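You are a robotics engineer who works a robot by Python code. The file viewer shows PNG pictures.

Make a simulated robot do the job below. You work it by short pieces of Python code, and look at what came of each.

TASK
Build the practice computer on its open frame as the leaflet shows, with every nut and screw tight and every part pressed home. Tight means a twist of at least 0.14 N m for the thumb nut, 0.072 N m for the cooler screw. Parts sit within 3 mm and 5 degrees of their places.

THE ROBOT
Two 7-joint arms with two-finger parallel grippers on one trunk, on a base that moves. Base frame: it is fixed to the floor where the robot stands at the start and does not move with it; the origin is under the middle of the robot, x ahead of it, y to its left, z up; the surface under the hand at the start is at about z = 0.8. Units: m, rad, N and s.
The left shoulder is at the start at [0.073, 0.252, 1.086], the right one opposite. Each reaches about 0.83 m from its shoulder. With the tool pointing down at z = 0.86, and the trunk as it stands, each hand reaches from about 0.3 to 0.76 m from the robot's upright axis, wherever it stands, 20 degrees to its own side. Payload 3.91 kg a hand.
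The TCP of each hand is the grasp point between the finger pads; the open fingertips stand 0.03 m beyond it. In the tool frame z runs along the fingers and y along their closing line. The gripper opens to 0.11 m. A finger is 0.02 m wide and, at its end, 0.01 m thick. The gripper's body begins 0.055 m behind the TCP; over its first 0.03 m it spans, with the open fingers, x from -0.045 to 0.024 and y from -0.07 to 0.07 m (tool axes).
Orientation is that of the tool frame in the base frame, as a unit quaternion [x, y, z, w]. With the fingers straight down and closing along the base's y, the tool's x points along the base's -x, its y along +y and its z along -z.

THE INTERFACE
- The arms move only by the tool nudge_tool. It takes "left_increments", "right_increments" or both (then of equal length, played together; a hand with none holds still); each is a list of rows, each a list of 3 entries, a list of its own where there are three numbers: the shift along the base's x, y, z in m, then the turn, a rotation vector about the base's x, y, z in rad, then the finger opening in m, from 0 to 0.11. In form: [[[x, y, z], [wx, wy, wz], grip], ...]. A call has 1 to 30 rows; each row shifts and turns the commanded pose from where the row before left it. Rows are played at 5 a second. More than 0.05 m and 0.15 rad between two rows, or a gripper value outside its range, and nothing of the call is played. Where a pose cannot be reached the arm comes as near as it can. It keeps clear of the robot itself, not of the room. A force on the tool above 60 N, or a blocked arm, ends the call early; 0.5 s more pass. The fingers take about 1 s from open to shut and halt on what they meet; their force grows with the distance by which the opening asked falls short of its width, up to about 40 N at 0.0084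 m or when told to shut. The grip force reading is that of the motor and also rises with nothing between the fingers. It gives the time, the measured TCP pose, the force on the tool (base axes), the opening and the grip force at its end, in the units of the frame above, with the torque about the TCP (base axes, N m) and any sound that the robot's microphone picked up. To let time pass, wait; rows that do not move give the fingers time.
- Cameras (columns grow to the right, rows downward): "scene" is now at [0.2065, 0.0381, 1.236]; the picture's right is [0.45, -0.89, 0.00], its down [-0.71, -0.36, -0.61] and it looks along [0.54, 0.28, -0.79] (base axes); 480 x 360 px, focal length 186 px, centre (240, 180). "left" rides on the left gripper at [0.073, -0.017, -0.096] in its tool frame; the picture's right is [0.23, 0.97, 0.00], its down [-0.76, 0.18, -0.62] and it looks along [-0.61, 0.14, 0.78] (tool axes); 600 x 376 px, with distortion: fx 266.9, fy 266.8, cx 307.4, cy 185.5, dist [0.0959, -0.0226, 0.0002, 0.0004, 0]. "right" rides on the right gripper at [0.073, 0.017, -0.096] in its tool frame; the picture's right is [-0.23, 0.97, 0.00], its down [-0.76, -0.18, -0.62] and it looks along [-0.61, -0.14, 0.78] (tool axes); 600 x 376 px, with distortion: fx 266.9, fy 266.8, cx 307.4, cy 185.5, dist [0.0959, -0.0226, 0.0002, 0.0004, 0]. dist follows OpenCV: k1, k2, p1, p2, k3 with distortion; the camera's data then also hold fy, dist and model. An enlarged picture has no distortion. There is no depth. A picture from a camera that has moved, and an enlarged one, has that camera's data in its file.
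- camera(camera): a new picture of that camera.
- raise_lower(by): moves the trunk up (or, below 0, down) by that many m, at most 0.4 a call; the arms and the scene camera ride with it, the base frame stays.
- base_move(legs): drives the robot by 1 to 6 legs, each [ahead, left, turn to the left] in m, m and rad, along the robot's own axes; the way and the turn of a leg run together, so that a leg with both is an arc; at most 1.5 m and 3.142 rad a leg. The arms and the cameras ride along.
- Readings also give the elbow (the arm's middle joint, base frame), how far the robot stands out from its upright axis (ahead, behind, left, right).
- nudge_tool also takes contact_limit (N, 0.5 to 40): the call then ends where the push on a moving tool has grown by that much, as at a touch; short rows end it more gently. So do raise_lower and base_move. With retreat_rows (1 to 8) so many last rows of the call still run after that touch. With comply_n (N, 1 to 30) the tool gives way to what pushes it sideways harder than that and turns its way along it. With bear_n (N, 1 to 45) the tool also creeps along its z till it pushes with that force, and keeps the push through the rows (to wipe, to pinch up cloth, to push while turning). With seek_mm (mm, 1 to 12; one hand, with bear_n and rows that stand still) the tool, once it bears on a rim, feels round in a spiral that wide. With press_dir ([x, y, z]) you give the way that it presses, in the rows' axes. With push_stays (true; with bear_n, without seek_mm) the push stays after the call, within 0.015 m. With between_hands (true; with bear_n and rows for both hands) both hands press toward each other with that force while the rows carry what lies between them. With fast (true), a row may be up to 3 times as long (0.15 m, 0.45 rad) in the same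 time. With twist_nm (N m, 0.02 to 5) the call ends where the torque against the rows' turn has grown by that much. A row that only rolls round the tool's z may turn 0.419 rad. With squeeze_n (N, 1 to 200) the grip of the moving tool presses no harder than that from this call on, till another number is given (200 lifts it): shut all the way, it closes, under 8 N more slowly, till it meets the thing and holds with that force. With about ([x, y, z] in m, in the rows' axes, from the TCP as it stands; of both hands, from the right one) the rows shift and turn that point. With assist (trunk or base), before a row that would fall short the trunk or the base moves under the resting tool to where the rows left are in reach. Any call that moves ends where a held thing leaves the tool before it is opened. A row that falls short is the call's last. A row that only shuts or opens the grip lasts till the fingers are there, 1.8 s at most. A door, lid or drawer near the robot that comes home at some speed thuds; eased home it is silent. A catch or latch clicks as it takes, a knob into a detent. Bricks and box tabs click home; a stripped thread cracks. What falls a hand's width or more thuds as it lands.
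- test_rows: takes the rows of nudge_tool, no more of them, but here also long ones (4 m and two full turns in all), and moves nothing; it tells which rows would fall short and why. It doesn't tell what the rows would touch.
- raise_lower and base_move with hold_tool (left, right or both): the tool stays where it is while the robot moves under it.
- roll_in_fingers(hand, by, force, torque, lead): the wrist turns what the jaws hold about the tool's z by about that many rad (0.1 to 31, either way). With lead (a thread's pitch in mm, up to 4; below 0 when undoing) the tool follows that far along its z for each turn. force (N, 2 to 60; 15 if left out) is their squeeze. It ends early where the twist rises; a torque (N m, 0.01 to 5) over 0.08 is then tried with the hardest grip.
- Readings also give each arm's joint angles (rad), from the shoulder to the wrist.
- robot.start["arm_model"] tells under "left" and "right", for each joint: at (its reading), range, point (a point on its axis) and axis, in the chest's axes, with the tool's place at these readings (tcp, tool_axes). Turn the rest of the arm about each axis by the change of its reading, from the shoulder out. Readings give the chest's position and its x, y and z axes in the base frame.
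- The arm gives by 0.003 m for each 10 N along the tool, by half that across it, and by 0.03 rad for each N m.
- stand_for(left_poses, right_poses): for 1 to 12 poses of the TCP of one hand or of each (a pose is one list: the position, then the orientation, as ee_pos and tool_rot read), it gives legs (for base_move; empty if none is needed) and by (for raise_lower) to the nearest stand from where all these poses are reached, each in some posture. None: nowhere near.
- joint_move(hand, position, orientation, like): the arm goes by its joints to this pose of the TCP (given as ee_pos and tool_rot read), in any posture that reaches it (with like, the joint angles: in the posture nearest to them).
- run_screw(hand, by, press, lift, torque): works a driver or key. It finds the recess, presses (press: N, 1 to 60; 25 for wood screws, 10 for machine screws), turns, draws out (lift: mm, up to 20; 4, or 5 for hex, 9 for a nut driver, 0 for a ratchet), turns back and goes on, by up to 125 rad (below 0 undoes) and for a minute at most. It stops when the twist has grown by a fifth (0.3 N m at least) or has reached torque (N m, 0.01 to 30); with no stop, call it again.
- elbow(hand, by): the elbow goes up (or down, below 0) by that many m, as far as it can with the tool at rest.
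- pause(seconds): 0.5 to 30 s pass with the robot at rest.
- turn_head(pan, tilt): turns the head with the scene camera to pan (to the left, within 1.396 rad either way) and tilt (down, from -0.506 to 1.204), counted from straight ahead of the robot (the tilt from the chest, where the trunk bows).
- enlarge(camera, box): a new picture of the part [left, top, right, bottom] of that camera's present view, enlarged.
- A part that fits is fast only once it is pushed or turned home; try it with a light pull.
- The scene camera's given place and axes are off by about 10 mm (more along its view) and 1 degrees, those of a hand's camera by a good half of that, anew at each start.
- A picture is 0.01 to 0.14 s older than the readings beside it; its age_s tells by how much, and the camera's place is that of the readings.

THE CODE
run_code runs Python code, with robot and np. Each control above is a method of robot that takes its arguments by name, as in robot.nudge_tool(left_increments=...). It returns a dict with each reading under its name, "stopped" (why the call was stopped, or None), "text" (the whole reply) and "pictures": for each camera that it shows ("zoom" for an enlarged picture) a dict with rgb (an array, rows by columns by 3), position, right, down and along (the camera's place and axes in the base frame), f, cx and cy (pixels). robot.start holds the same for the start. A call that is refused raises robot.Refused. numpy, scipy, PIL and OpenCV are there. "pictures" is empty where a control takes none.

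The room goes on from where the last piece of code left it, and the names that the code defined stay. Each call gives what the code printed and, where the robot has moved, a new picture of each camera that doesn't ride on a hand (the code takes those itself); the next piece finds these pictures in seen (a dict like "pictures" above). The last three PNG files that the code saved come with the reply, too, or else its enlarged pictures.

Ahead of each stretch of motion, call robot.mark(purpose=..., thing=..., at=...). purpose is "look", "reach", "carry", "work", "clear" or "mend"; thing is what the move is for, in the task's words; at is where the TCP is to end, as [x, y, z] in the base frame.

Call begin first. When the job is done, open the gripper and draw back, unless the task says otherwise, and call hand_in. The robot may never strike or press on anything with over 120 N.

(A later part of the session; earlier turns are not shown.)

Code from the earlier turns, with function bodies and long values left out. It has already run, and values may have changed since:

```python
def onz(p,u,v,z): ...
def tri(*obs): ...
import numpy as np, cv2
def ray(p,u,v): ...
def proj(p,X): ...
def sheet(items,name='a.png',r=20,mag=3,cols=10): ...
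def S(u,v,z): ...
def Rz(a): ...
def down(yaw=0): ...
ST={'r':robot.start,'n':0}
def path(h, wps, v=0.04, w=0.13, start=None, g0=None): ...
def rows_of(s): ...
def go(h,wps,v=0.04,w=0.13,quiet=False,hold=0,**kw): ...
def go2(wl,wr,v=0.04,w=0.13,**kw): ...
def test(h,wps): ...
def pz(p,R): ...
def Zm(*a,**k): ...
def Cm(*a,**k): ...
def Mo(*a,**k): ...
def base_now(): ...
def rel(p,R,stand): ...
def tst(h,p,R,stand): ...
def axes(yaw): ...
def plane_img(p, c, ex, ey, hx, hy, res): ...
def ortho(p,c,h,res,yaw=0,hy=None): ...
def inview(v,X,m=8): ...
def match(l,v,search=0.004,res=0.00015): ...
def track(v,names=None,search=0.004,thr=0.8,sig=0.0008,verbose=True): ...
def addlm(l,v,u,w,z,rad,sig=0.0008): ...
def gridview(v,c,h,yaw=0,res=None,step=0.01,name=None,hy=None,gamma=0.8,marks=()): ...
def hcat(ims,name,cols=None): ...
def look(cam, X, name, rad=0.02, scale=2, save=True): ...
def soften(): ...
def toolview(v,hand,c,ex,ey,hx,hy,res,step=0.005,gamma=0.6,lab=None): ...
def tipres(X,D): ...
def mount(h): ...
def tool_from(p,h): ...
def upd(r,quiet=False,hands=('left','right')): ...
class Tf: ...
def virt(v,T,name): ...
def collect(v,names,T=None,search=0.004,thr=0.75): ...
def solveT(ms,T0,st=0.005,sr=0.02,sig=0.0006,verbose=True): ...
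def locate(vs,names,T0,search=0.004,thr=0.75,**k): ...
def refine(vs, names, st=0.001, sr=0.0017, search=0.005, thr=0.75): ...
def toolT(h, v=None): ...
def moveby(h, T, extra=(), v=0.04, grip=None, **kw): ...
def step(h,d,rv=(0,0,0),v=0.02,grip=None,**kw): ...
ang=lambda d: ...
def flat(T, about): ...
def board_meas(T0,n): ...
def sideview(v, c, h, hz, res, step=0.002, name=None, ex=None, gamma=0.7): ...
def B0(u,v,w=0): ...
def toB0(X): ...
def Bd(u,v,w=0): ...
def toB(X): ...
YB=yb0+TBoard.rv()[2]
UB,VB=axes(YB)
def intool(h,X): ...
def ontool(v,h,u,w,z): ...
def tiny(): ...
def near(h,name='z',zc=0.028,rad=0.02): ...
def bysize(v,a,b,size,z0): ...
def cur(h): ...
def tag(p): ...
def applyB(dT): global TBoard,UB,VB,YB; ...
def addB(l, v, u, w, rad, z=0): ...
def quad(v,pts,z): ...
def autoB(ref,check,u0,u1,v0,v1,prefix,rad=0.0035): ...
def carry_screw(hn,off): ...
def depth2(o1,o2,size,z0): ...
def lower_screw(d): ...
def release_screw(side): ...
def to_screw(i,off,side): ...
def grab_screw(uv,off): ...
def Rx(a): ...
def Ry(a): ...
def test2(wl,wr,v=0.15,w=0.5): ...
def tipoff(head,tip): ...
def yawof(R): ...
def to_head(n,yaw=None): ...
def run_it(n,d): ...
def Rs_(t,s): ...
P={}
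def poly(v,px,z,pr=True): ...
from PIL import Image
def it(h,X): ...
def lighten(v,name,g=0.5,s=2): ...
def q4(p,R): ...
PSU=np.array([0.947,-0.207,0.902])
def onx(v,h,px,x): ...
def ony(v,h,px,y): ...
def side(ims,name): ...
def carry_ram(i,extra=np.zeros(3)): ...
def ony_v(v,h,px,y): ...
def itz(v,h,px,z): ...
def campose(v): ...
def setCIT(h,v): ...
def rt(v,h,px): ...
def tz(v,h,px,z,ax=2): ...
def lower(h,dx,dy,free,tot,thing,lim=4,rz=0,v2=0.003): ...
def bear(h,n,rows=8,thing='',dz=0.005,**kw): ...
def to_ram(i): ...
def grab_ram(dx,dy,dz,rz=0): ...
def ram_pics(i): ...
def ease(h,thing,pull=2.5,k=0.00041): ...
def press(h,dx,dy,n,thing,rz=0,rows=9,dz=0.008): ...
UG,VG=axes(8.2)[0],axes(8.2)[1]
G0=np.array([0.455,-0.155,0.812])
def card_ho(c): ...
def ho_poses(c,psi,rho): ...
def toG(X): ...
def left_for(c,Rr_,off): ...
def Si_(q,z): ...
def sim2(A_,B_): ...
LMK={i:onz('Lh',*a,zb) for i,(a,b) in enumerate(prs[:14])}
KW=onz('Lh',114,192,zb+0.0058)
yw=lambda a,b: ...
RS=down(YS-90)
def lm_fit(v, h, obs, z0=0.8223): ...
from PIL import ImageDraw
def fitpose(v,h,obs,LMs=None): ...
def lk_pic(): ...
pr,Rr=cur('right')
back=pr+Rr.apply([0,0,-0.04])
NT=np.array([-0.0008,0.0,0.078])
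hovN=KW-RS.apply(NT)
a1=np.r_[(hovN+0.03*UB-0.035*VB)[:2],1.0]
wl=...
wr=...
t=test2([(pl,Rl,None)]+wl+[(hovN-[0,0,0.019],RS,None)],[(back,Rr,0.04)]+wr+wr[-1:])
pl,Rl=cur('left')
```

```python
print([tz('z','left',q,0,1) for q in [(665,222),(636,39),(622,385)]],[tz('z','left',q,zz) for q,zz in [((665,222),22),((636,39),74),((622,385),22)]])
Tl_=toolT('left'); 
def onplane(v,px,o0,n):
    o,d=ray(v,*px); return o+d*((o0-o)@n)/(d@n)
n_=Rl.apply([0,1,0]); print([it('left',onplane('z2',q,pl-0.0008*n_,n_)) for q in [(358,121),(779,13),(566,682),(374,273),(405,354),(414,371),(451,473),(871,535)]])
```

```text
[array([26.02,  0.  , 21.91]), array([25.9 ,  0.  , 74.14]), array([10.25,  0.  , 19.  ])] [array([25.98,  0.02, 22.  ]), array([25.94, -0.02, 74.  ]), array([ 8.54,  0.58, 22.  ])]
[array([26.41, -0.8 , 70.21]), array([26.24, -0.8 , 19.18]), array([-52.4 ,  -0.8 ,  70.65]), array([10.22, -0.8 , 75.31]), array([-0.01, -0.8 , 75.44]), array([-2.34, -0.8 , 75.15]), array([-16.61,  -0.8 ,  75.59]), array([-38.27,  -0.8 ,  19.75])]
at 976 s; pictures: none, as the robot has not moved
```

```python
NT=np.array([-0.0017,0.0,0.079])
hovN=KW-RS.apply(NT); hovN[2]=0.8226+0.017+0.079
wl[-2]=(np.r_[hovN[:2],0.98],RS,None,0.025); wl[-1]=(hovN,RS,None,0.012)
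robot.mark(purpose='carry',thing='network card',at=hovN.tolist())
go2(wl,wr,v=0.035,w=0.12); print(ST['r']['left_joint angles'])
Mo('left','Lk',5,region=(220,0,430,150),show=False); tiny()
def mark_lm(v,name='a'):
    im=Image.fromarray((255*(P[v]['rgb']/255.)**0.65).astype(np.uint8)); dr=ImageDraw.Draw(im)
    for i,X_ in LMK.items():
        u_,v_=proj(v,X_)[:2]; dr.text((u_+9,v_-5),str(i),fill=(255,255,0))
    im.save(name+'.png')
mark_lm('Lk'); look('scene',Bd(4,150,20),'zs',0.02,save=False); lighten('zs','b',0.6)
```

```text
t=981.2 stopped=None
 left p=[0.3599 0.3436 0.9202] rv=[ -0.16   0.1  -79.32] w=0.0003 ff=39.9 F=[ 0.3 -0.4 -0.1] M=[-0.01  0.02 -0.02]
 right p=[ 0.6998 -0.0716  1.0092] rv=[  0.13   0.63 -75.99] w=0.0800 ff=0.1 F=[-0.1  0.2  0.6] M=[ 0.   -0.03  0.01]
 err left [ 1.  -0.8  1.6] [-0.06  0.16  0.16]
 err right [-0.2 -1.6 -0.8] [0.46 0.39 0.01]
[2.054, 0.527, -1.433, 2.461, 1.634, -1.674, 0.333]
at 981 s; pictures: scene, tiny.png, a.png, b.png
```

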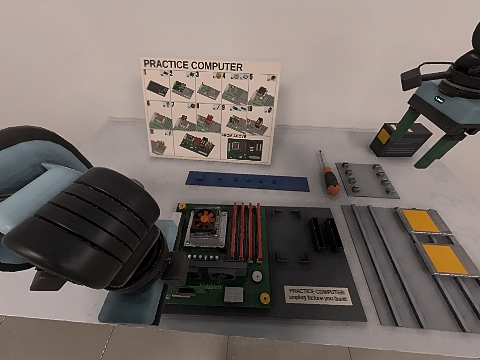

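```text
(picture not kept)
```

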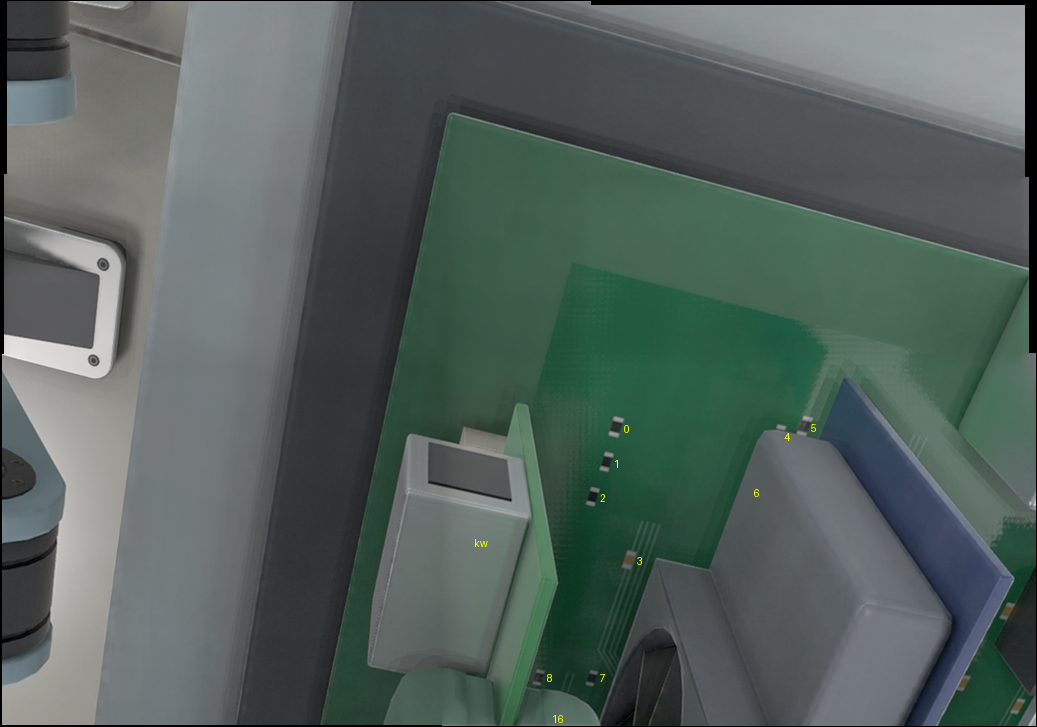

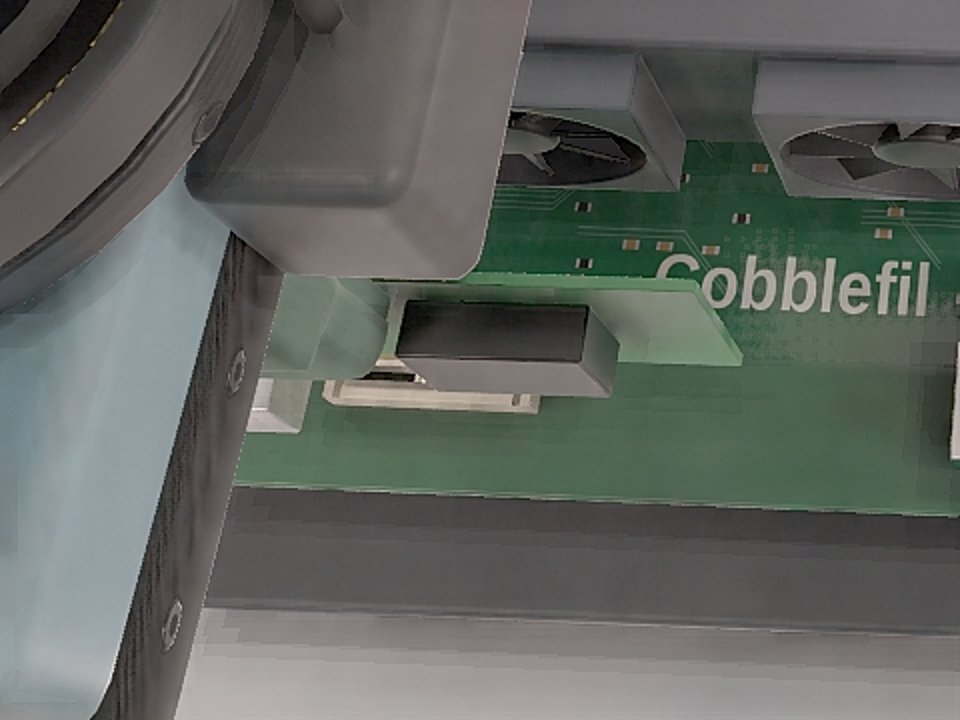

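```python
pt,Rt=fitpose('Lk','left',{0:(617,427),1:(607,461),2:(593,497),3:(629,560),5:(805,426),7:(592,678),8:(538,678)})
N_=pt+Rt.apply(NT); sh=Rt.inv().apply(KW-N_)*1000; print('notch',toB(N_),'key',toB(KW),'yaw',yawof(Rt)+90,'tool shift',sh)
print([tz('Lk','left',q,zz) for q,zz in [((549,580),22),((521,404),74)]])
print('card right end',toB(onz('zs',695,285,pt[2]-0.022)),toB(onz('zs',741,365,pt[2]-0.074)),toB(onz('zs',480,281,pt[2]-0.022)))
```

```text
pose corr [ 0.26 -0.67 -1.59  0.07] max res 0.16
notch [  3.248  159.3809  16.9763] key [  2.468  161.1197   5.4537] yaw 10.753768006986405 tool shift [ 1.7467 -0.7403 11.524 ]
[array([25.9 , -0.01, 22.  ]), array([25.91, -0.1 , 74.  ])]
card right end [  4.8493 108.3017  73.9751] [  4.0261 108.4254  21.9751] [  4.4035 137.8612  73.9751]
at 981 s; pictures: none, as the robot has not moved
```

```python
lower('left',1.7,-0.75,6,15,'network card',lim=5,rz=-0.25,v2=0.002)
Mo('left','Lk',5,region=(220,0,430,150),show=False); tiny(); mark_lm('Lk'); look('scene',Bd(4,150,20),'zs',0.02,save=False); lighten('zs','b',0.6)
```

```text
t=982.9 stopped=None
 left p=[0.3585 0.3454 0.9047] rv=[ -0.12   0.08 -79.26] w=0.0003 ff=40.1 F=[-0.5  0.6  1.1] M=[ 0.01 -0.01 -0.03]
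 err [-0.3  0.2 -0.6] [ 0.03 -0.03  0.3 ]
went down 15.6
at 983 s; pictures: scene, tiny.png, a.png, b.png
```

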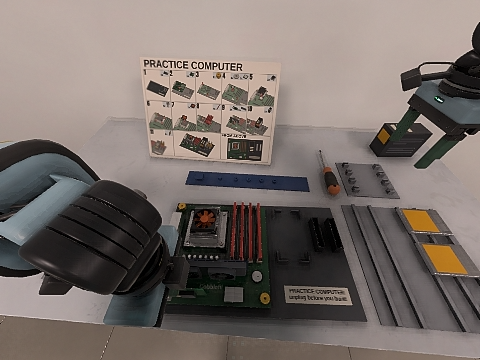

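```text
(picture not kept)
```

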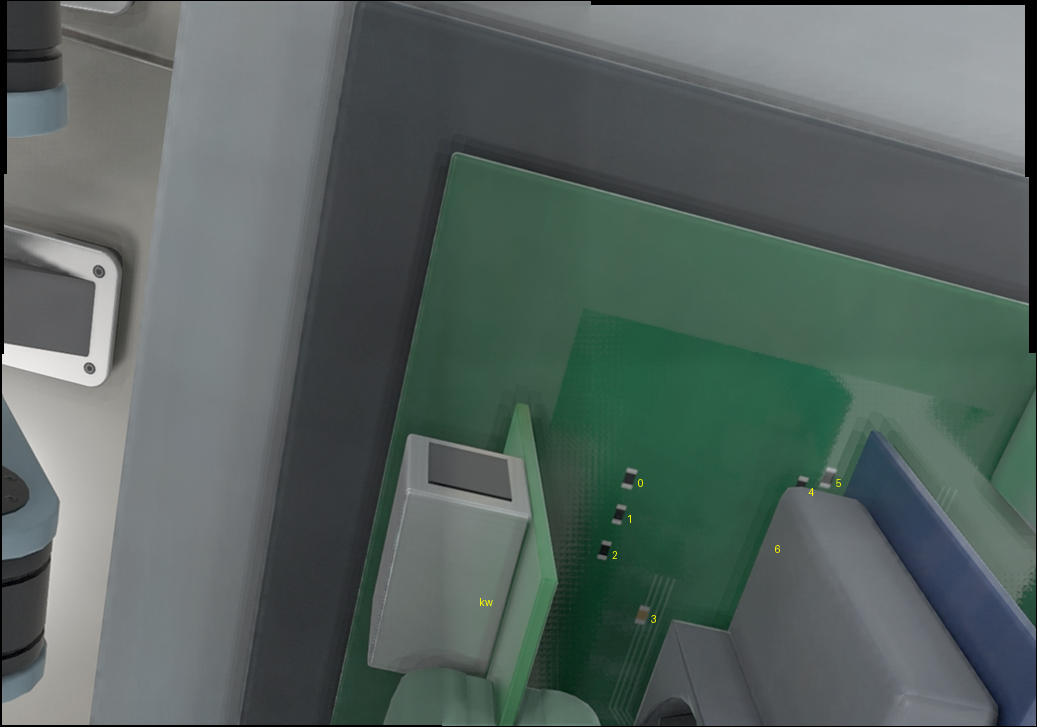

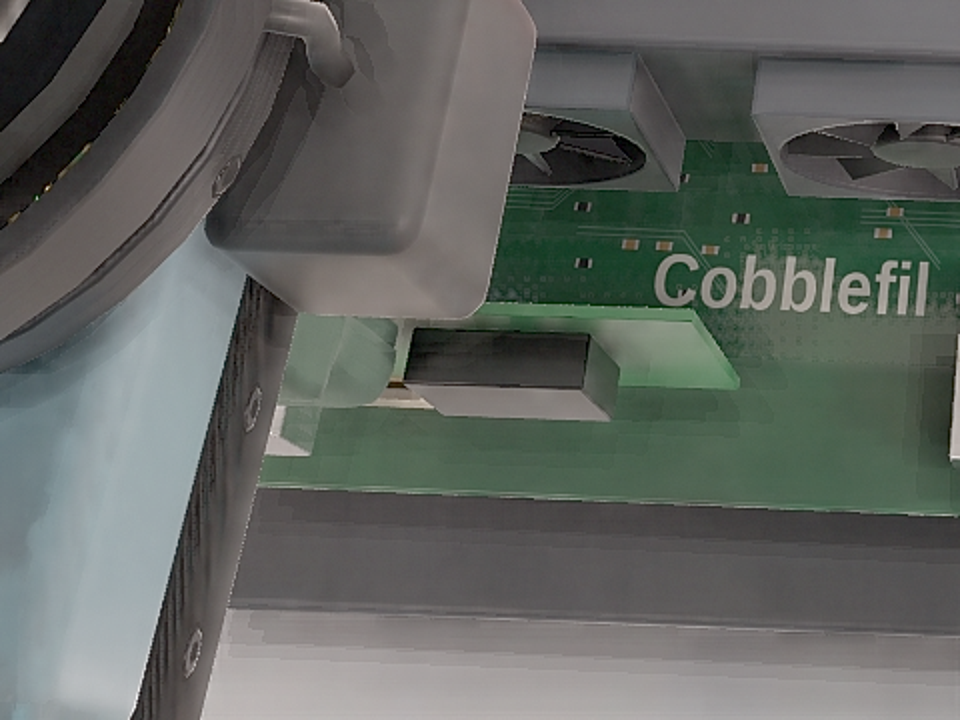

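```python
pt,Rt=fitpose('Lk','left',{0:(630,478),1:(619,514),2:(604,550),3:(642,615),5:(829,477)})
N_=pt+Rt.apply(NT); sh=Rt.inv().apply(KW-N_)*1000; print('notch',toB(N_),'yaw',yawof(Rt)+90,'tool shift',sh)
if np.abs(sh[:2]).max()<0.9 and sh[2]<0:
    ok=press('left',0,0,20,'network card',rows=8,dz=0.001)
    Mo('left','Lk',5,region=(220,0,430,150),show=False); tiny(); mark_lm('Lk'); look('scene',Bd(4,150,20),'zs',0.02,save=False); lighten('zs','b',0.6)
```

```text
pose corr [ 0.29 -0.66 -0.44 -0.06] max res 0.06
notch [  2.279  161.3789   2.5671] yaw 10.673270573634937 tool shift [-0.26    0.1819 -2.8871]
t=984.6 stopped=None
 left p=[0.3591 0.3452 0.9039] rv=[ -0.13  -0.17 -79.32] w=0.0003 ff=40.1 F=[-0.5 -0.6 18.5] M=[0.02 0.03 0.01]
 >> left_mean force: [-0.69, -0.59, 16.93] | right_mean force: [-0.09, 0.05, 0.08] | heard: snap
moved [ 0.5 -0.2 -0.7]
at 985 s; pictures: scene, tiny.png, a.png, b.png
```

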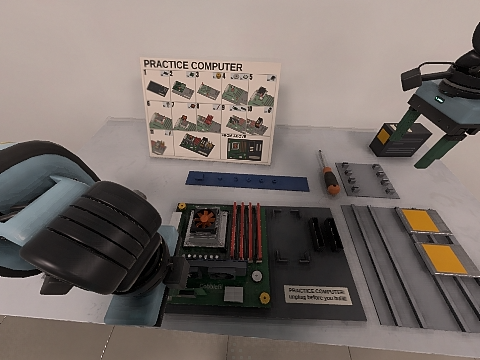

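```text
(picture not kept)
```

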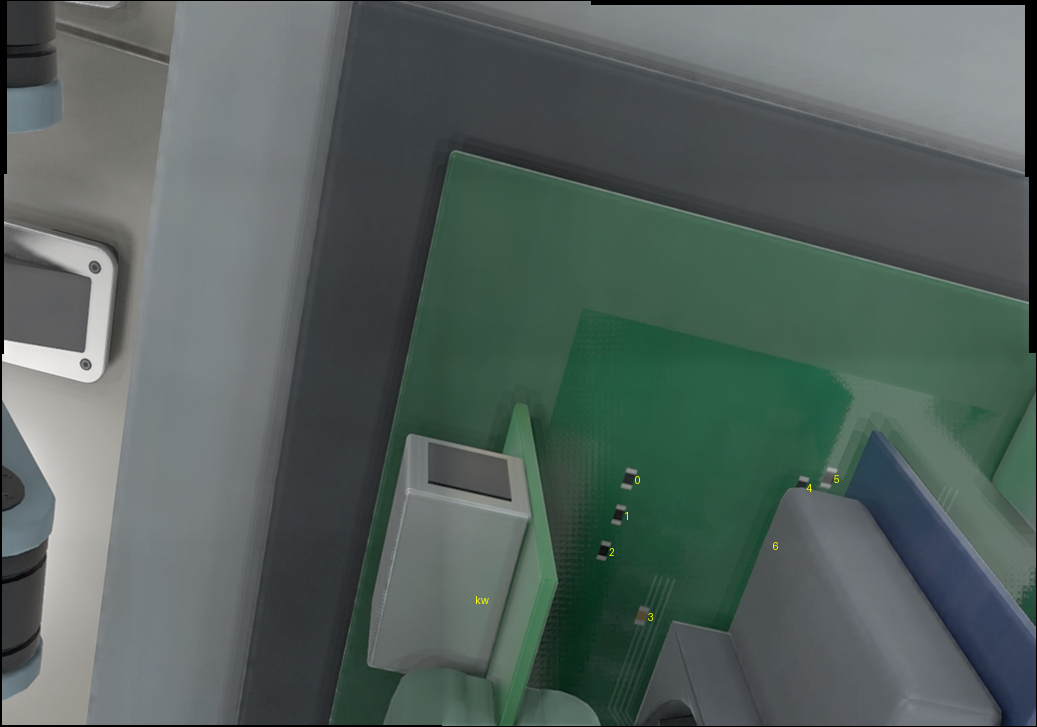

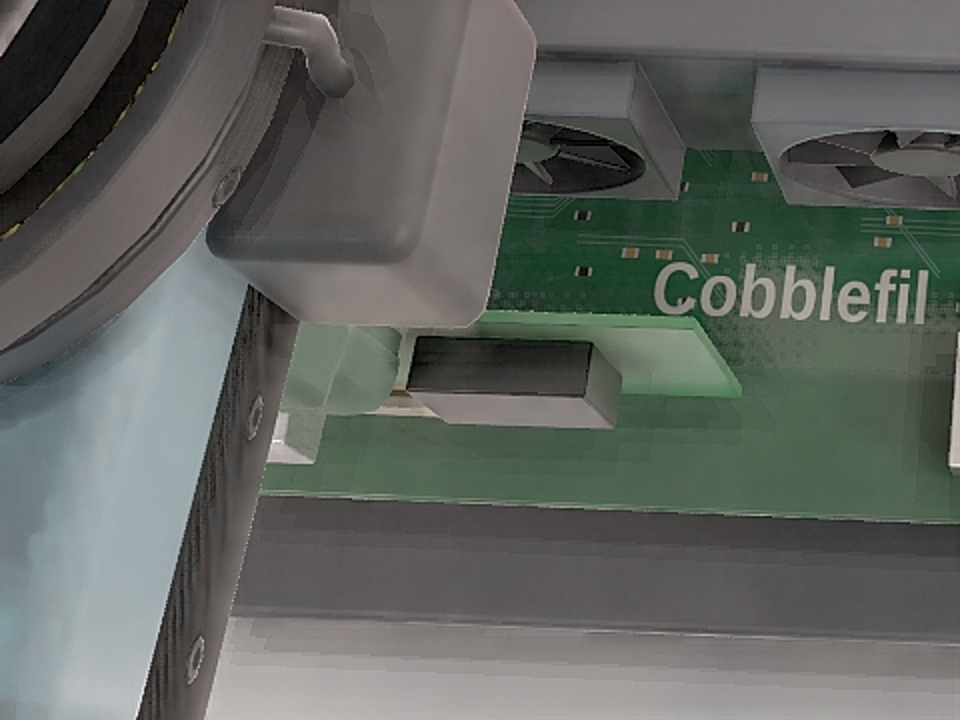

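```python
held=ease('left','network card',pull=4,k=0.00033)
pl,Rl=cur('left'); park=np.array([0.42,0.53,1.03])
robot.mark(purpose='clear',thing='network card',at=park.tolist())
go('left',[(pl+[0,0,-0.0004],None,0.012,0.0002),(pl+[0,0,0.02],None,0.012,0.01),(pl+[0.0,0.03,0.08],None,0.03,0.03),(park,down(-50),0.04)])
look('scene',Bd(30,130,30),'zs',0.09,save=False); lighten('zs','b',0.6)
gP=np.array([0.947,-0.207,0.897])
print(test('right',[(gP+[0,0,0.06],down(-76.3),None),(gP,down(-76.3),None)]))
for st_ in [(0.2,0.1,0.22),(0.22,0.08,0.22),(0.18,0.05,0.22),(0.2,0.15,0.22),(0.16,0.1,0.4)]:
    print(st_,[str(tst('right',q,R_,st_))[:60] for q,R_ in [(gP,down(-76.3)),(gP+[0,0,0.06],down(-76.3)),(np.array([0.54,0.13,0.905]),down(YB))]])
```

```text
t=985.7 stopped=None
 left p=[0.359  0.3452 0.9039] rv=[ -0.18  -0.12 -79.29] w=0.0003 ff=40.3 F=[ 2.2 -1.5 -0.2] M=[-0.05 -0.07 -0.01]
 >> left_mean force: [2.55, -2.84, -0.7] | right_mean force: [0.17, 0.04, 0.32]
 err [-0.   0.1 -7.4] [-0.01  0.06  0.02]
moved [-0.1  0.  -0. ]
t=989.7 stopped=None
 left p=[0.4195 0.5315 1.0306] rv=[ -0.02   0.56 -50.2 ] w=0.0396 ff=0.1 F=[-0.6  0.1  0.1] M=[ 0.02 -0.02  0.02]
 err [-0.5  1.5  0.6] [ 0.21  0.5  -0.2 ]
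right hand would fall short: row 1, 2 (row 1: the arm is stretched; short by 0.115 m and 0.0 rad; no clear posture reaches the last pose from here; it does with the base 0.2 m ahead and 0.0 to the left; with assist the robot looks for a place from which the rows are in reach)
(0.2, 0.1, 0.22) ['ok', 'ok', 'ok']
(0.22, 0.08, 0.22) ['ok', 'ok', 'ok']
(0.18, 0.05, 0.22) ['ok', 'ok', 'ok']
(0.2, 0.15, 0.22) ['ok', 'ok', 'ok']
(0.16, 0.1, 0.4) ['ok', 'ok', 'ok']
at 990 s; pictures: scene, b.png
```

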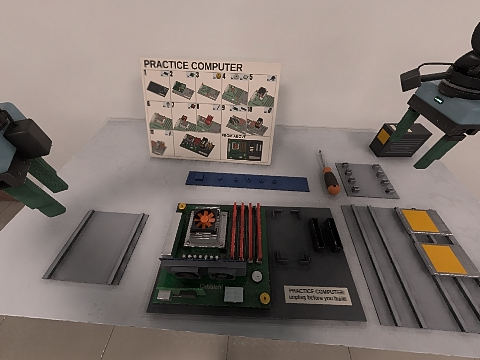

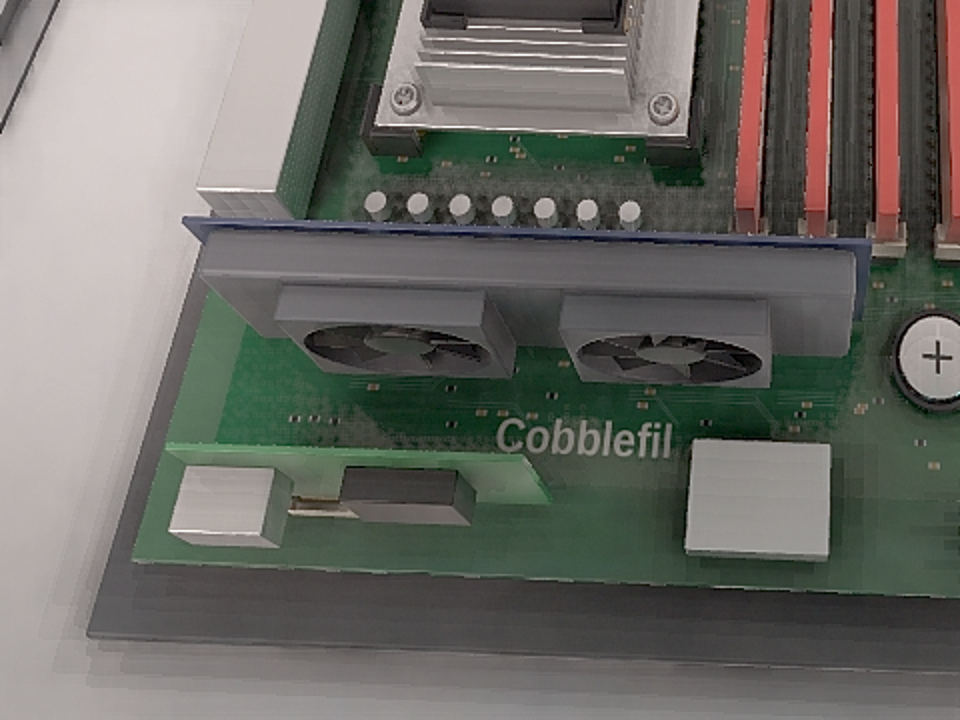

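```python
Mo('scene','Sk',6,region=(260,195,360,275),show=False); tiny()
lighten('Sk','a',0.5,s=2)
gridview('Sk',Bd(135,-85,-13.1),0.085,YB,0.00016,0.01,'b',hy=0.09,gamma=0.5)
```

```text
at 990 s; pictures: tiny.png, a.png, b.png
```

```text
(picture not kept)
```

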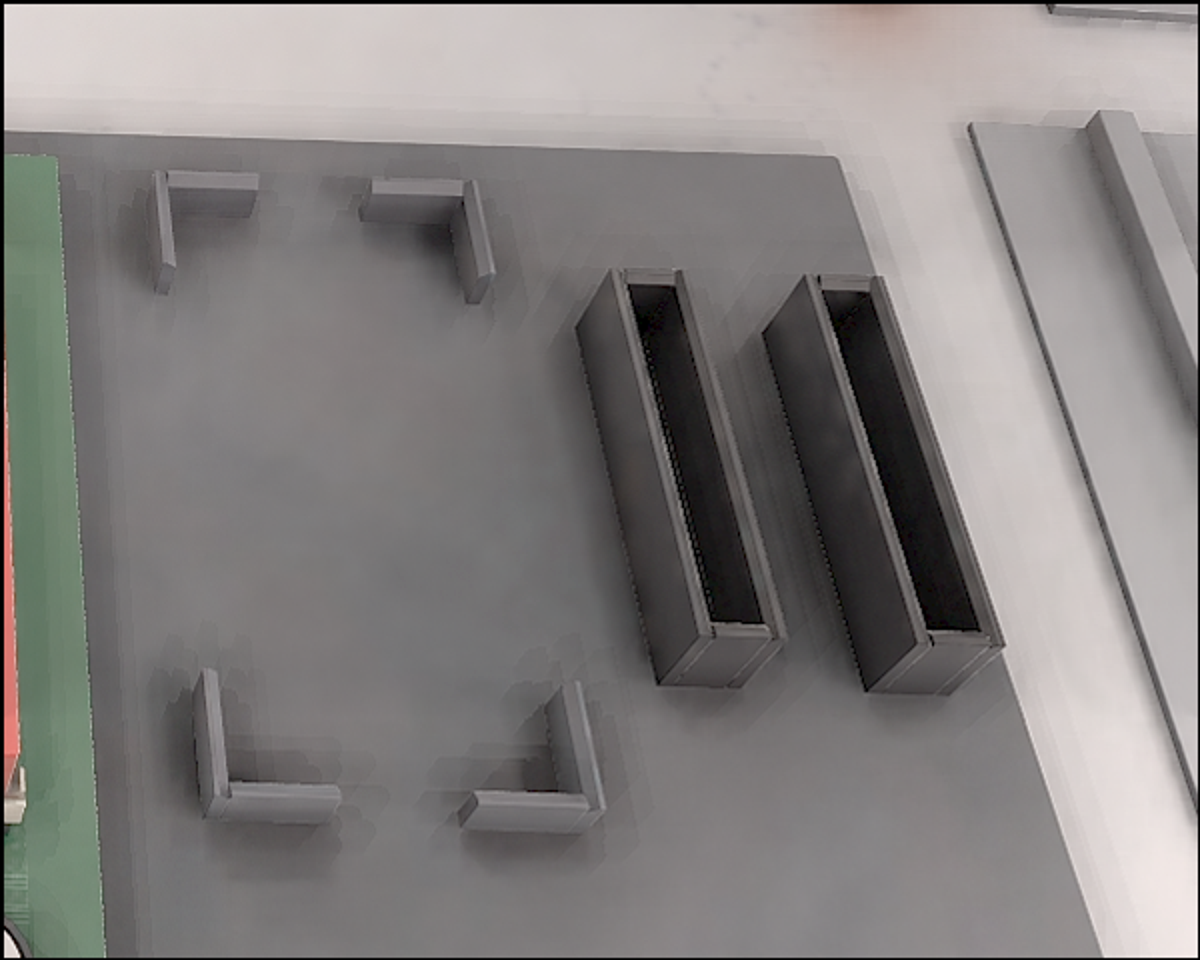

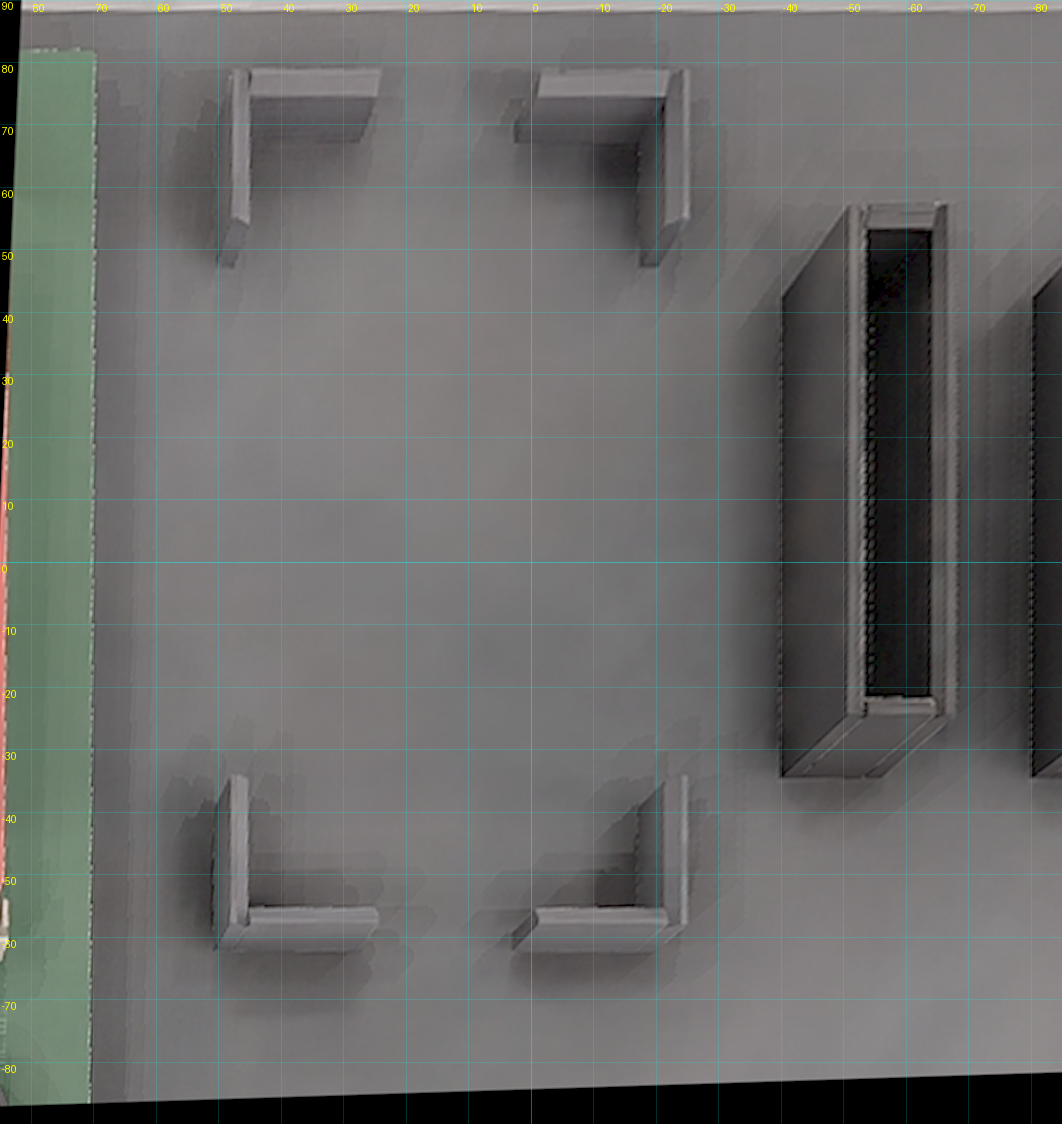

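```python
print('d1',[toG(Si_(q,0.819)) for q in [(872,470),(1055,786)]],'d2',[toG(Si_(q,0.819)) for q in [(678,128),(1062,151),(1238,393),(818,366)]])
BR=Bd(139.2,-69.75,-13.1); SL1=Bd(139,-133,-13.1); SL2=Bd(139,-173,-13.1)
def drive_poses(i,a,u0=(89.5,186.5)):
    c=G0+UG*u0[i]*1e-3+VG*(-0.043); c[2]=0.8143
    Rp=Rz(8.2)*Rx(-a)*down(-90); Rq=Rz(YB)*Rx(90-a)*down(-90)
    pp=c-Rp.apply([0,0,0.025]); s_=(SL1,SL2)[i]+[0,0,0.075]; pq=s_-Rq.apply([0,0,0.025])
    return pp,Rp,pq,Rq
def tpath(h,wps,st_):
    w2=[(*rel(p_,R_,st_),None) for p_,R_ in wps]; return test(h,w2)
for st_ in [(0.16,0.1,0.4),(0.15,0.14,0.45),(0.17,0.16,0.35),(0.18,0.19,0.4)]:
    print(st_)
    wp0=[(gP+[0,0,0.06],down(-76.3)),(gP,down(-76.3)),(gP+[0,0,0.05],down(-76.3)),(np.array([0.75,-0.03,0.97]),down(-35)),(BR+[0,0,0.15],down(YB)),(BR+[0,0,0.095],down(YB))]
    print('  psu',tpath('right',wp0,st_)[:120])
    for a in (15,30):
        for i in (0,1):
            pp,Rp,pq,Rq=drive_poses(i,a)
            wp=[(BR+[0,0,0.17],down(YB)),(pp+[0,0.02,0.08],Rp),(pp,Rp),(pp+[0,0,0.06],Rp),(pq+[0,-0.03,0.07],Rq),(pq,Rq)]
            print('  ',a,i,tpath('right',wp,st_)[:120])
```

```text
d1 [array([124.11, -17.62, 819.  ]), array([ 55.24, -18.35, 819.  ])] d2 [array([218.99, -17.71, 819.  ]), array([ 219.45, -117.52,  819.  ]), array([ 150.93, -117.94,  819.  ]), array([150.47, -18.88, 819.  ])]
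(0.16, 0.1, 0.4)
  psu every row is in reach
   15 0 right hand would fall short: row 2, 3, 4, 5, 6, 7 (row 2: joint 4 at its end (1 is at the shoulder); short by 0.03 m and
   15 1 every row is in reach
   30 0 right hand would fall short: row 2, 3, 4, 5, 6, 7 (row 2: joint 4 at its end (1 is at the shoulder); short by 0.026 m an
   30 1 every row is in reach
(0.15, 0.14, 0.45)
  psu every row is in reach
   15 0 right hand would fall short: row 2, 3, 4, 5, 6 (row 2: joint 4 at its end (1 is at the shoulder); short by 0.083 m and 0
   15 1 every row is in reach
   30 0 right hand would fall short: row 2, 3, 4, 5, 6, 7 (row 2: joint 4 at its end (1 is at the shoulder); short by 0.084 m an
   30 1 every row is in reach
(0.17, 0.16, 0.35)
  psu every row is in reach
   15 0 right hand would fall short: row 2, 3, 4, 5, 6 (row 2: joint 4 at its end (1 is at the shoulder); short by 0.086 m and 0
   15 1 every row is in reach
   30 0 right hand would fall short: row 2, 3, 4, 5, 6, 7 (row 2: joint 4 at its end (1 is at the shoulder); short by 0.087 m an
   30 1 every row is in reach
(0.18, 0.19, 0.4)
  psu right hand would fall short: row 6 (row 6: joint 4 at its end (1 is at the shoulder); short by 0.056 m and 0.0 rad; the 
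   15 0 right hand would fall short: row 2, 3, 4, 5, 6, 7 (row 2: joint 4 at its end (1 is at the shoulder); short by 0.149 m an
   15 1 right hand would fall short: row 2, 3, 4, 5 (row 2: joint 4 at its end (1 is at the shoulder); short by 0.147 m and 0.76
   30 0 right hand would fall short: row 2, 3, 4, 5, 6, 7 (row 2: joint 4 at its end (1 is at the shoulder); short by 0.146 m an
   30 1 right hand would fall short: row 2, 3, 4, 5, 6 (row 2: joint 4 at its end (1 is at the shoulder); short by 0.146 m and 0
at 990 s; pictures: scene
```

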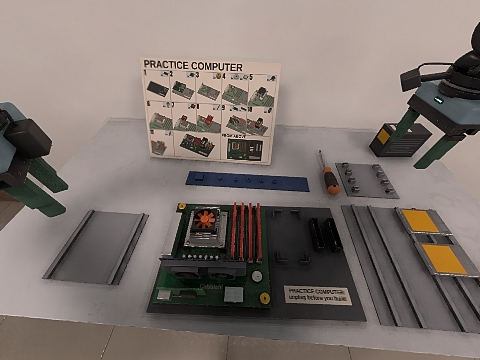

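```python
def drive_poses(i,a,u0=(89.7,184.9)):
    c=G0+UG*u0[i]*1e-3+VG*(-0.045); c[2]=0.8143
    Rp=Rz(8.2)*Rx(-a)*down(-90); Rq=Rz(YB)*Rx(90-a)*down(-90)
    pp=c-Rp.apply([0,0,0.025]); s_=(SL1,SL2)[i]+[0,0,0.073]; pq=s_-Rq.apply([0,0,0.025])
    return pp,Rp,pq,Rq
for st_ in [(0.17,0.12,0.24),(0.16,0.12,0.28),(0.165,0.13,0.24),(0.165,0.08,0.24)]:
    print(st_)
    print('  psu',tpath('right',wp0,st_)[:120])
    for a in (10,25):
            pp,Rp,pq,Rq=drive_poses(0,a)
            wp=[(BR+[0,0,0.17],down(YB)),(pp+[0,0.02,0.08],Rp),(pp,Rp),(pp+[0,0,0.06],Rp),(pq+[0,-0.03,0.07],Rq),(pq,Rq)]
            print('  ',a,tpath('right',wp,st_)[:120])
```

```text
(0.17, 0.12, 0.24)
  psu right hand would fall short: row 1, 2, 3 (row 1: the arm is stretched; short by 0.014 m and 0.0 rad; another posture of 
   10 right hand would fall short: row 3, 4, 5, 6 (row 3: joint 4 at its end (1 is at the shoulder); short by 0.131 m and 0.68
   25 right hand would fall short: row 3, 4, 5, 6 (row 3: joint 4 at its end (1 is at the shoulder); short by 0.135 m and 0.73
(0.16, 0.12, 0.28)
  psu right hand would fall short: row 1, 2, 3 (row 1: the arm is stretched; short by 0.017 m and 0.0 rad; another posture of 
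   10 right hand would fall short: row 3, 4, 5, 6 (row 3: joint 4 at its end (1 is at the shoulder); short by 0.137 m and 0.71
   25 right hand would fall short: row 3, 4, 5, 6 (row 3: joint 4 at its end (1 is at the shoulder); short by 0.136 m and 0.75
(0.165, 0.13, 0.24)
  psu right hand would fall short: row 1, 2, 3 (row 1: the arm is stretched; short by 0.022 m and 0.0 rad; another posture of 
   10 right hand would fall short: row 3, 4, 5 (row 3: joint 4 at its end (1 is at the shoulder); short by 0.131 m and 0.681 r
   25 right hand would fall short: row 3, 4, 5, 6 (row 3: joint 4 at its end (1 is at the shoulder); short by 0.136 m and 0.75
(0.165, 0.08, 0.24)
  psu right hand would fall short: row 1, 2, 3 (row 1: the arm is stretched; short by 0.014 m and 0.0 rad; another posture of 
   10 right hand would fall short: row 3, 4, 5, 6 (row 3: joint 4 at its end (1 is at the shoulder); short by 0.052 m and 0.27
   25 right hand would fall short: row 3, 4, 5, 6 (row 3: joint 4 at its end (1 is at the shoulder); short by 0.027 m and 0.14
at 990 s; pictures: scene
```

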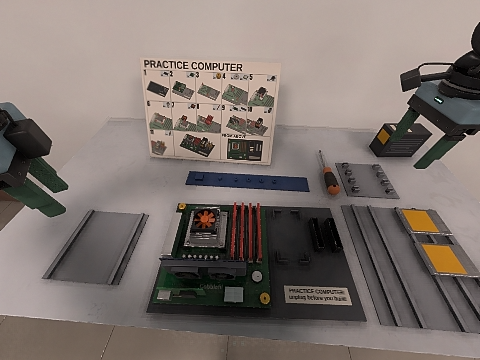

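```python
b_=base_now(); fw=np.array([np.cos(b_[2]),np.sin(b_[2]),0]); lf=np.array([-fw[1],fw[0],0]); B0_=np.array([b_[0],b_[1],0]); Rq_=Rz(np.degrees(b_[2]))*Rx(90)*down(-90)
for z in (0.80,0.86,0.90):
    out=[]
    for x in (0.24,0.2,0.16,0.12,0.08):
        t=test('right',[(B0_+0.42*fw-0.35*lf+[0,0,1.0],Rq_,None),(B0_+0.36*fw-0.02*lf+[0,0,z],Rq_,None),(B0_+x*fw-0.02*lf+[0,0,z],Rq_,None)])
        out.append((x,'ok' if t.startswith('every') else t[t.find('(')+1:][:50]))
    print(z,out)
print(ST['r']['left_elbow'],ST['r']['right_elbow'])
for st_ in [(0.1,0.1,0.22),(0.09,0.14,0.22)]:
    for a in (25,):
        for i in (0,1):
            pp,Rp,pq,Rq=drive_poses(i,a)
            wp=[(BR+[0,0,0.15],down(YB)),(BR+[0,0,0.095],down(YB)),(BR+[0,0,0.17],down(YB)),(pp+[0,0.02,0.08],Rp),(pp,Rp),(pp+[0,0,0.06],Rp),(pq+[0,-0.03,0.07],Rq),(pq,Rq)]
            print(st_,a,i,tpath('right',wp,st_)[:120])
```

```text
0.8 [(0.24, 'ok'), (0.2, 'ok'), (0.16, 'ok'), (0.12, 'ok'), (0.08, "row 4: the arm would meet the robot's body; short ")]
0.86 [(0.24, 'ok'), (0.2, 'ok'), (0.16, 'row 4: joint 4 at its end (1 is at the shoulder); '), (0.12, 'row 4: joint 4 at its end (1 is at the shoulder); '), (0.08, 'row 4: joint 4 at its end (1 is at the shoulder); ')]
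0.9 [(0.24, 'ok'), (0.2, 'row 4: joint 4 at its end (1 is at the shoulder); '), (0.16, 'row 4: joint 4 at its end (1 is at the shoulder); '), (0.12, 'row 4: joint 4 at its end (1 is at the shoulder); '), (0.08, 'row 4: joint 4 at its end (1 is at the shoulder); ')]
[0.2342, 0.7539, 1.1252] [0.4681, -0.2655, 1.1349]
(0.1, 0.1, 0.22) 25 0 every row is in reach
(0.1, 0.1, 0.22) 25 1 every row is in reach
(0.09, 0.14, 0.22) 25 0 every row is in reach
(0.09, 0.14, 0.22) 25 1 every row is in reach
at 990 s; pictures: scene
```

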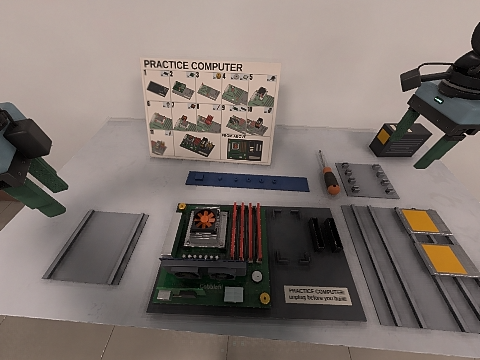

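```python
robot.mark(purpose='reach',thing='power supply',at=gP.tolist())
r=upd(robot.base_move(legs=[[0.088,-0.108,0.0]])); print(base_now())
t=test('right',[(gP+[0,0,0.06],down(-76.3),0.085),(gP,down(-76.3),0.085)]); print(t)
if t.startswith('every') and not r['stopped']:
    go('right',[(gP+[-0.02,0.005,0.085],down(-76.3),0.085),(gP+[0,0,0.06],down(-76.3),0.085,0.02)])
    Mo('right','Rp',2,region=(50,0,550,290),show=False); tiny(); lighten('Rp','a',0.5,s=1)
    look('scene',PSU-[0,0,0.04],'zs',0.1,save=False); lighten('zs','b',0.5)
```

```text
t=991.7 stopped=None
 left p=[0.5293 0.4439 1.0311] rv=[ -0.     0.64 -50.24] w=0.0396 ff=0.0 F=[-0.2  0.1  0.2] M=[-0.01  0.04  0.  ]
 right p=[ 0.8109 -0.1574  1.0085] rv=[  0.12   0.41 -76.02] w=0.0800 ff=0.1 F=[ 0.1  0.  -0.1] M=[-0.03  0.    0.  ]
[0.2008 0.0964 0.216 ]
every row is in reach
t=993.4 stopped=None
 right p=[ 0.9449 -0.2063  0.9584] rv=[  0.14  -0.23 -76.48] w=0.0848 ff=0.0 F=[ 0.6 -0.1  0.6] M=[ 0.    0.01 -0.01]
 err [-2.1  0.7  1.4] [-0.03 -0.25 -0.18]
at 993 s; pictures: scene, tiny.png, a.png, b.png
```

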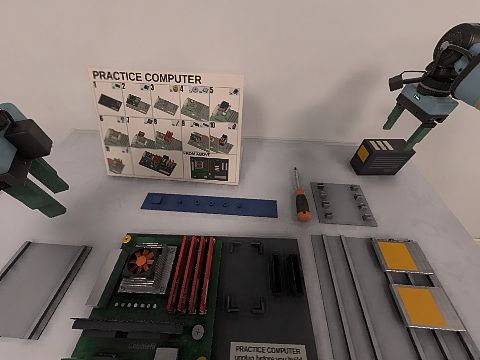

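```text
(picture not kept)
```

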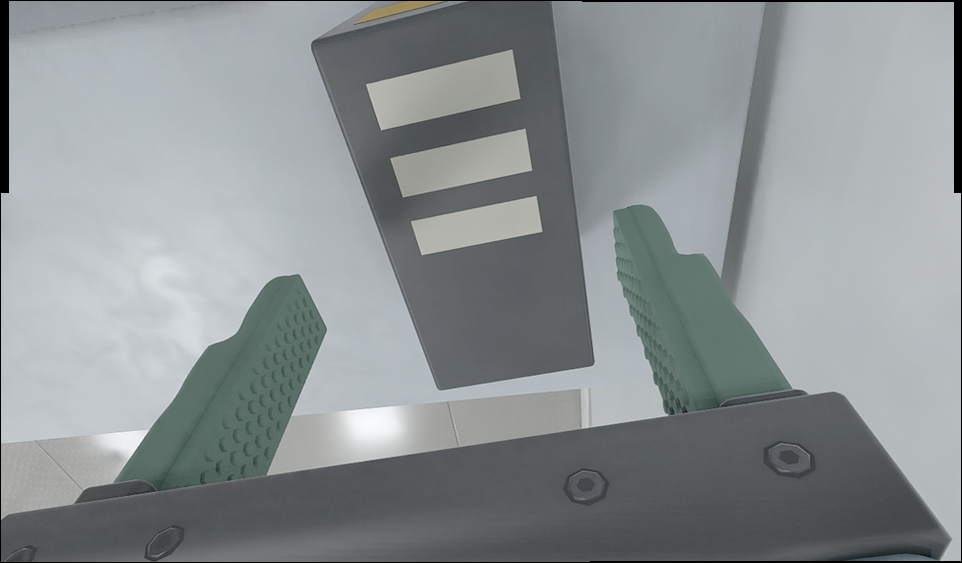

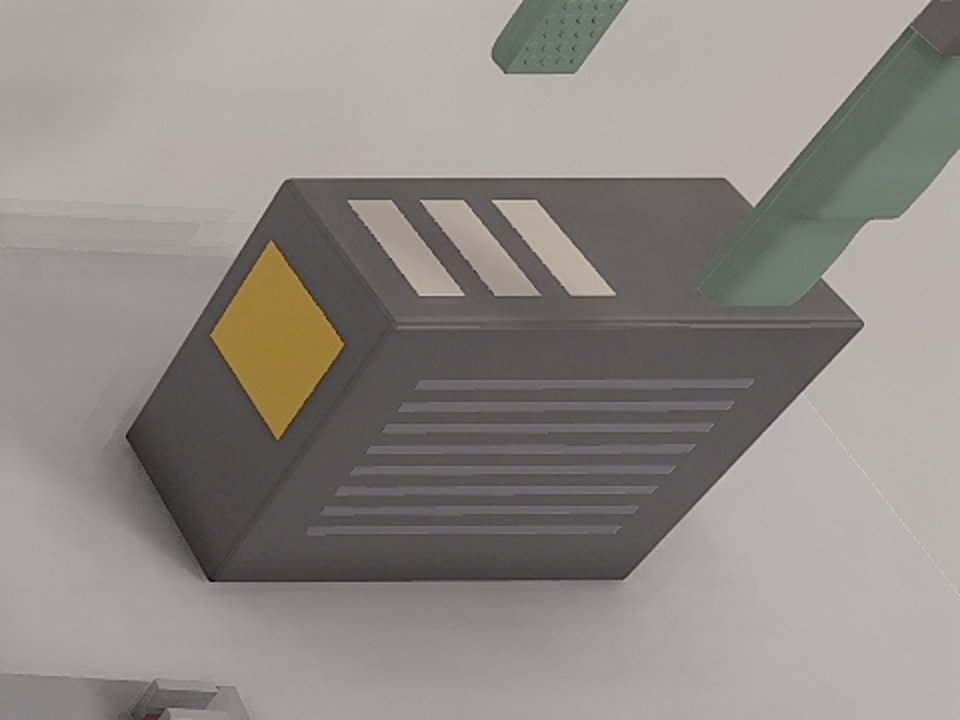

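```python
for a_,b_ in [((366,85),(420,295)),((513,50),(346,200)),((542,232),(536,201)),((422,255),(616,294))]:
    X_,e_=tri(('Rp',*a_),('zs',*b_)); print(X_.round(4),it('right',X_),(e_*1000).round(2))
for z in (57,59):
    print(z,[tz('Rp','right',q,z) for q in [(311,43),(438,390),(595,364),(553,3)]])
print('table edge',onz('Rp',765,5,0.798),onz('Rp',725,270,0.798), 'bottom',[onz('zs',*q,0.798).round(4) for q in [(127,437),(211,580),(625,579)]])
```

```text
[ 0.9197 -0.165   0.9   ] [ 46.17 -15.1   58.28] [0.04 0.04]
[ 0.9588 -0.1558  0.8999] [46.03 25.01 58.51] [0.21 0.21]
[ 0.97   -0.2065  0.8999] [-5.98 24.07 58.53] [0.13 0.13]
[ 0.9314 -0.2153  0.9001] [ -5.5  -15.49  58.2 ] [0.13 0.13]
57 [array([ 58.54, -24.88,  57.  ]), array([-62.67, -26.44,  57.  ]), array([-62.54,  35.13,  57.  ]), array([53.9 , 36.35, 57.  ])]
59 [array([ 58.38, -25.53,  59.  ]), array([-64.38, -27.11,  59.  ]), array([-64.26,  35.26,  59.  ]), array([53.68, 36.49, 59.  ])]
table edge [ 1.0645 -0.1536  0.798 ] [ 1.0839 -0.2757  0.798 ] bottom [array([ 0.9696, -0.1443,  0.798 ]), array([ 0.9103, -0.1585,  0.798 ]), array([ 0.938 , -0.2795,  0.798 ])]
at 993 s; pictures: none, as the robot has not moved
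```

```python
pr,Rr=cur('right'); d_=Rr.apply([-0.0028,0.0047,0]); Rn=down(yawof(Rr)-0.68)
tg=pr+d_-[0,0,0.064]
robot.mark(purpose='reach',thing='power supply',at=tg.tolist())
go('right',[(pr+d_-[0,0,0.02],Rn,0.082,0.01),(tg,None,0.076,0.012)])
step('right',[0,0,0],grip=0.0,squeeze_n=200)
Mo('right','Rp',2,region=(50,0,550,290),show=False); tiny(); lighten('Rp','a',0.5,s=1)
```

```text
t=995.5 stopped=None
 right p=[ 0.9507 -0.2085  0.8923] rv=[ -0.2    0.16 -77.02] w=0.0763 ff=0.1 F=[ 1.1 -0.2  0.2] M=[0.   0.01 0.01]
 err [ 0.5 -0.5 -2.1] [-0.05  0.23  0.14]
t=996.5 stopped=None
 right p=[ 0.9506 -0.2085  0.8922] rv=[ -0.21   0.17 -77.02] w=0.0633 ff=40.0 F=[-0.4  0.2 -0.5] M=[0.   0.   0.02]
 >> left_mean force: [-0.11, 0.16, -0.12] | right_mean force: [-0.01, -0.06, 0.26]
 err [-0.1  0.  -0.1] [0.   0.01 0.  ]
at 997 s; pictures: scene, tiny.png, a.png
```

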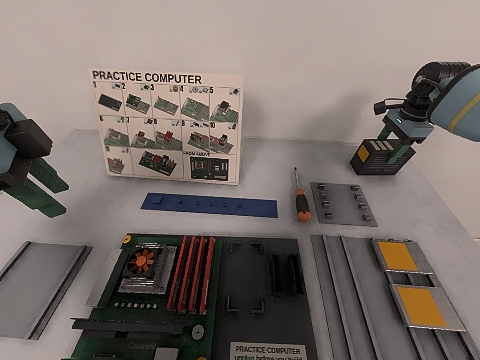

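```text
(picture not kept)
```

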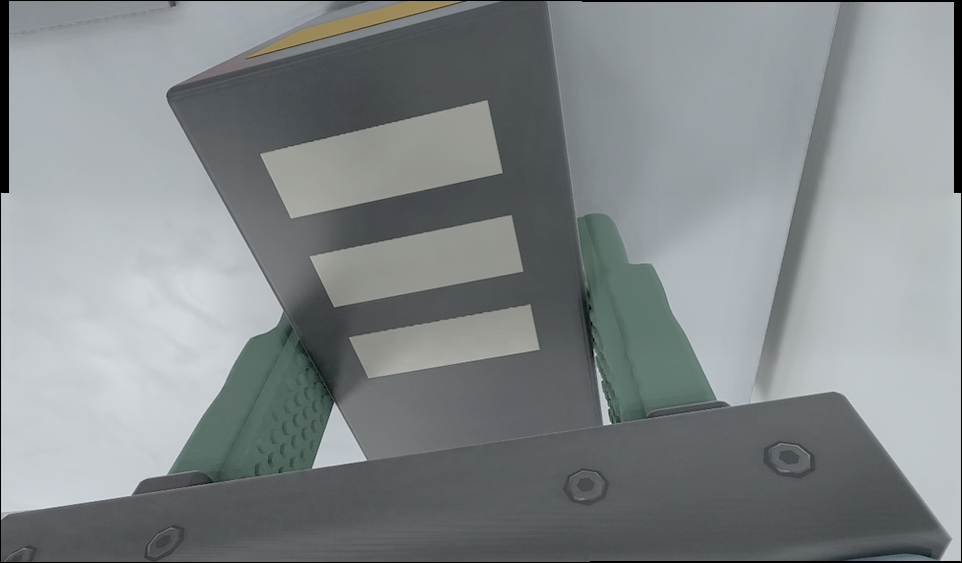

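```python
pr,Rr=cur('right')
hovP=BR+[0,0,0.093+0.026]
robot.mark(purpose='carry',thing='power supply',at=hovP.tolist())
go('right',[(pr+[0,0,0.01],None,None,0.005),(pr+[-0.02,0.008,0.055],None,None,0.015),(pr+[-0.09,0.05,0.075],down(-60),None,0.03)],w=0.08)
Mo('right','Rp',2,region=(50,0,550,290),show=False); tiny(); lighten('Rp','a',0.5,s=1)
```

```text
t=999.0 stopped=None
 right p=[ 0.8635 -0.1592  0.9694] rv=[ -0.11  -0.03 -60.17] w=0.0633 ff=39.4 F=[ 1.1 -0.5 -9.2] M=[0.02 0.03 0.  ]
 err [ 2.9 -0.7  2.2] [-0.1   0.03 -0.17]
at 999 s; pictures: scene, tiny.png, a.png
```

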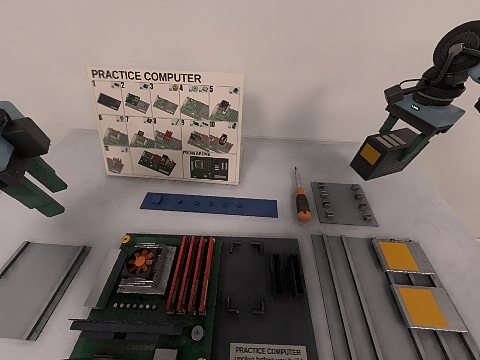

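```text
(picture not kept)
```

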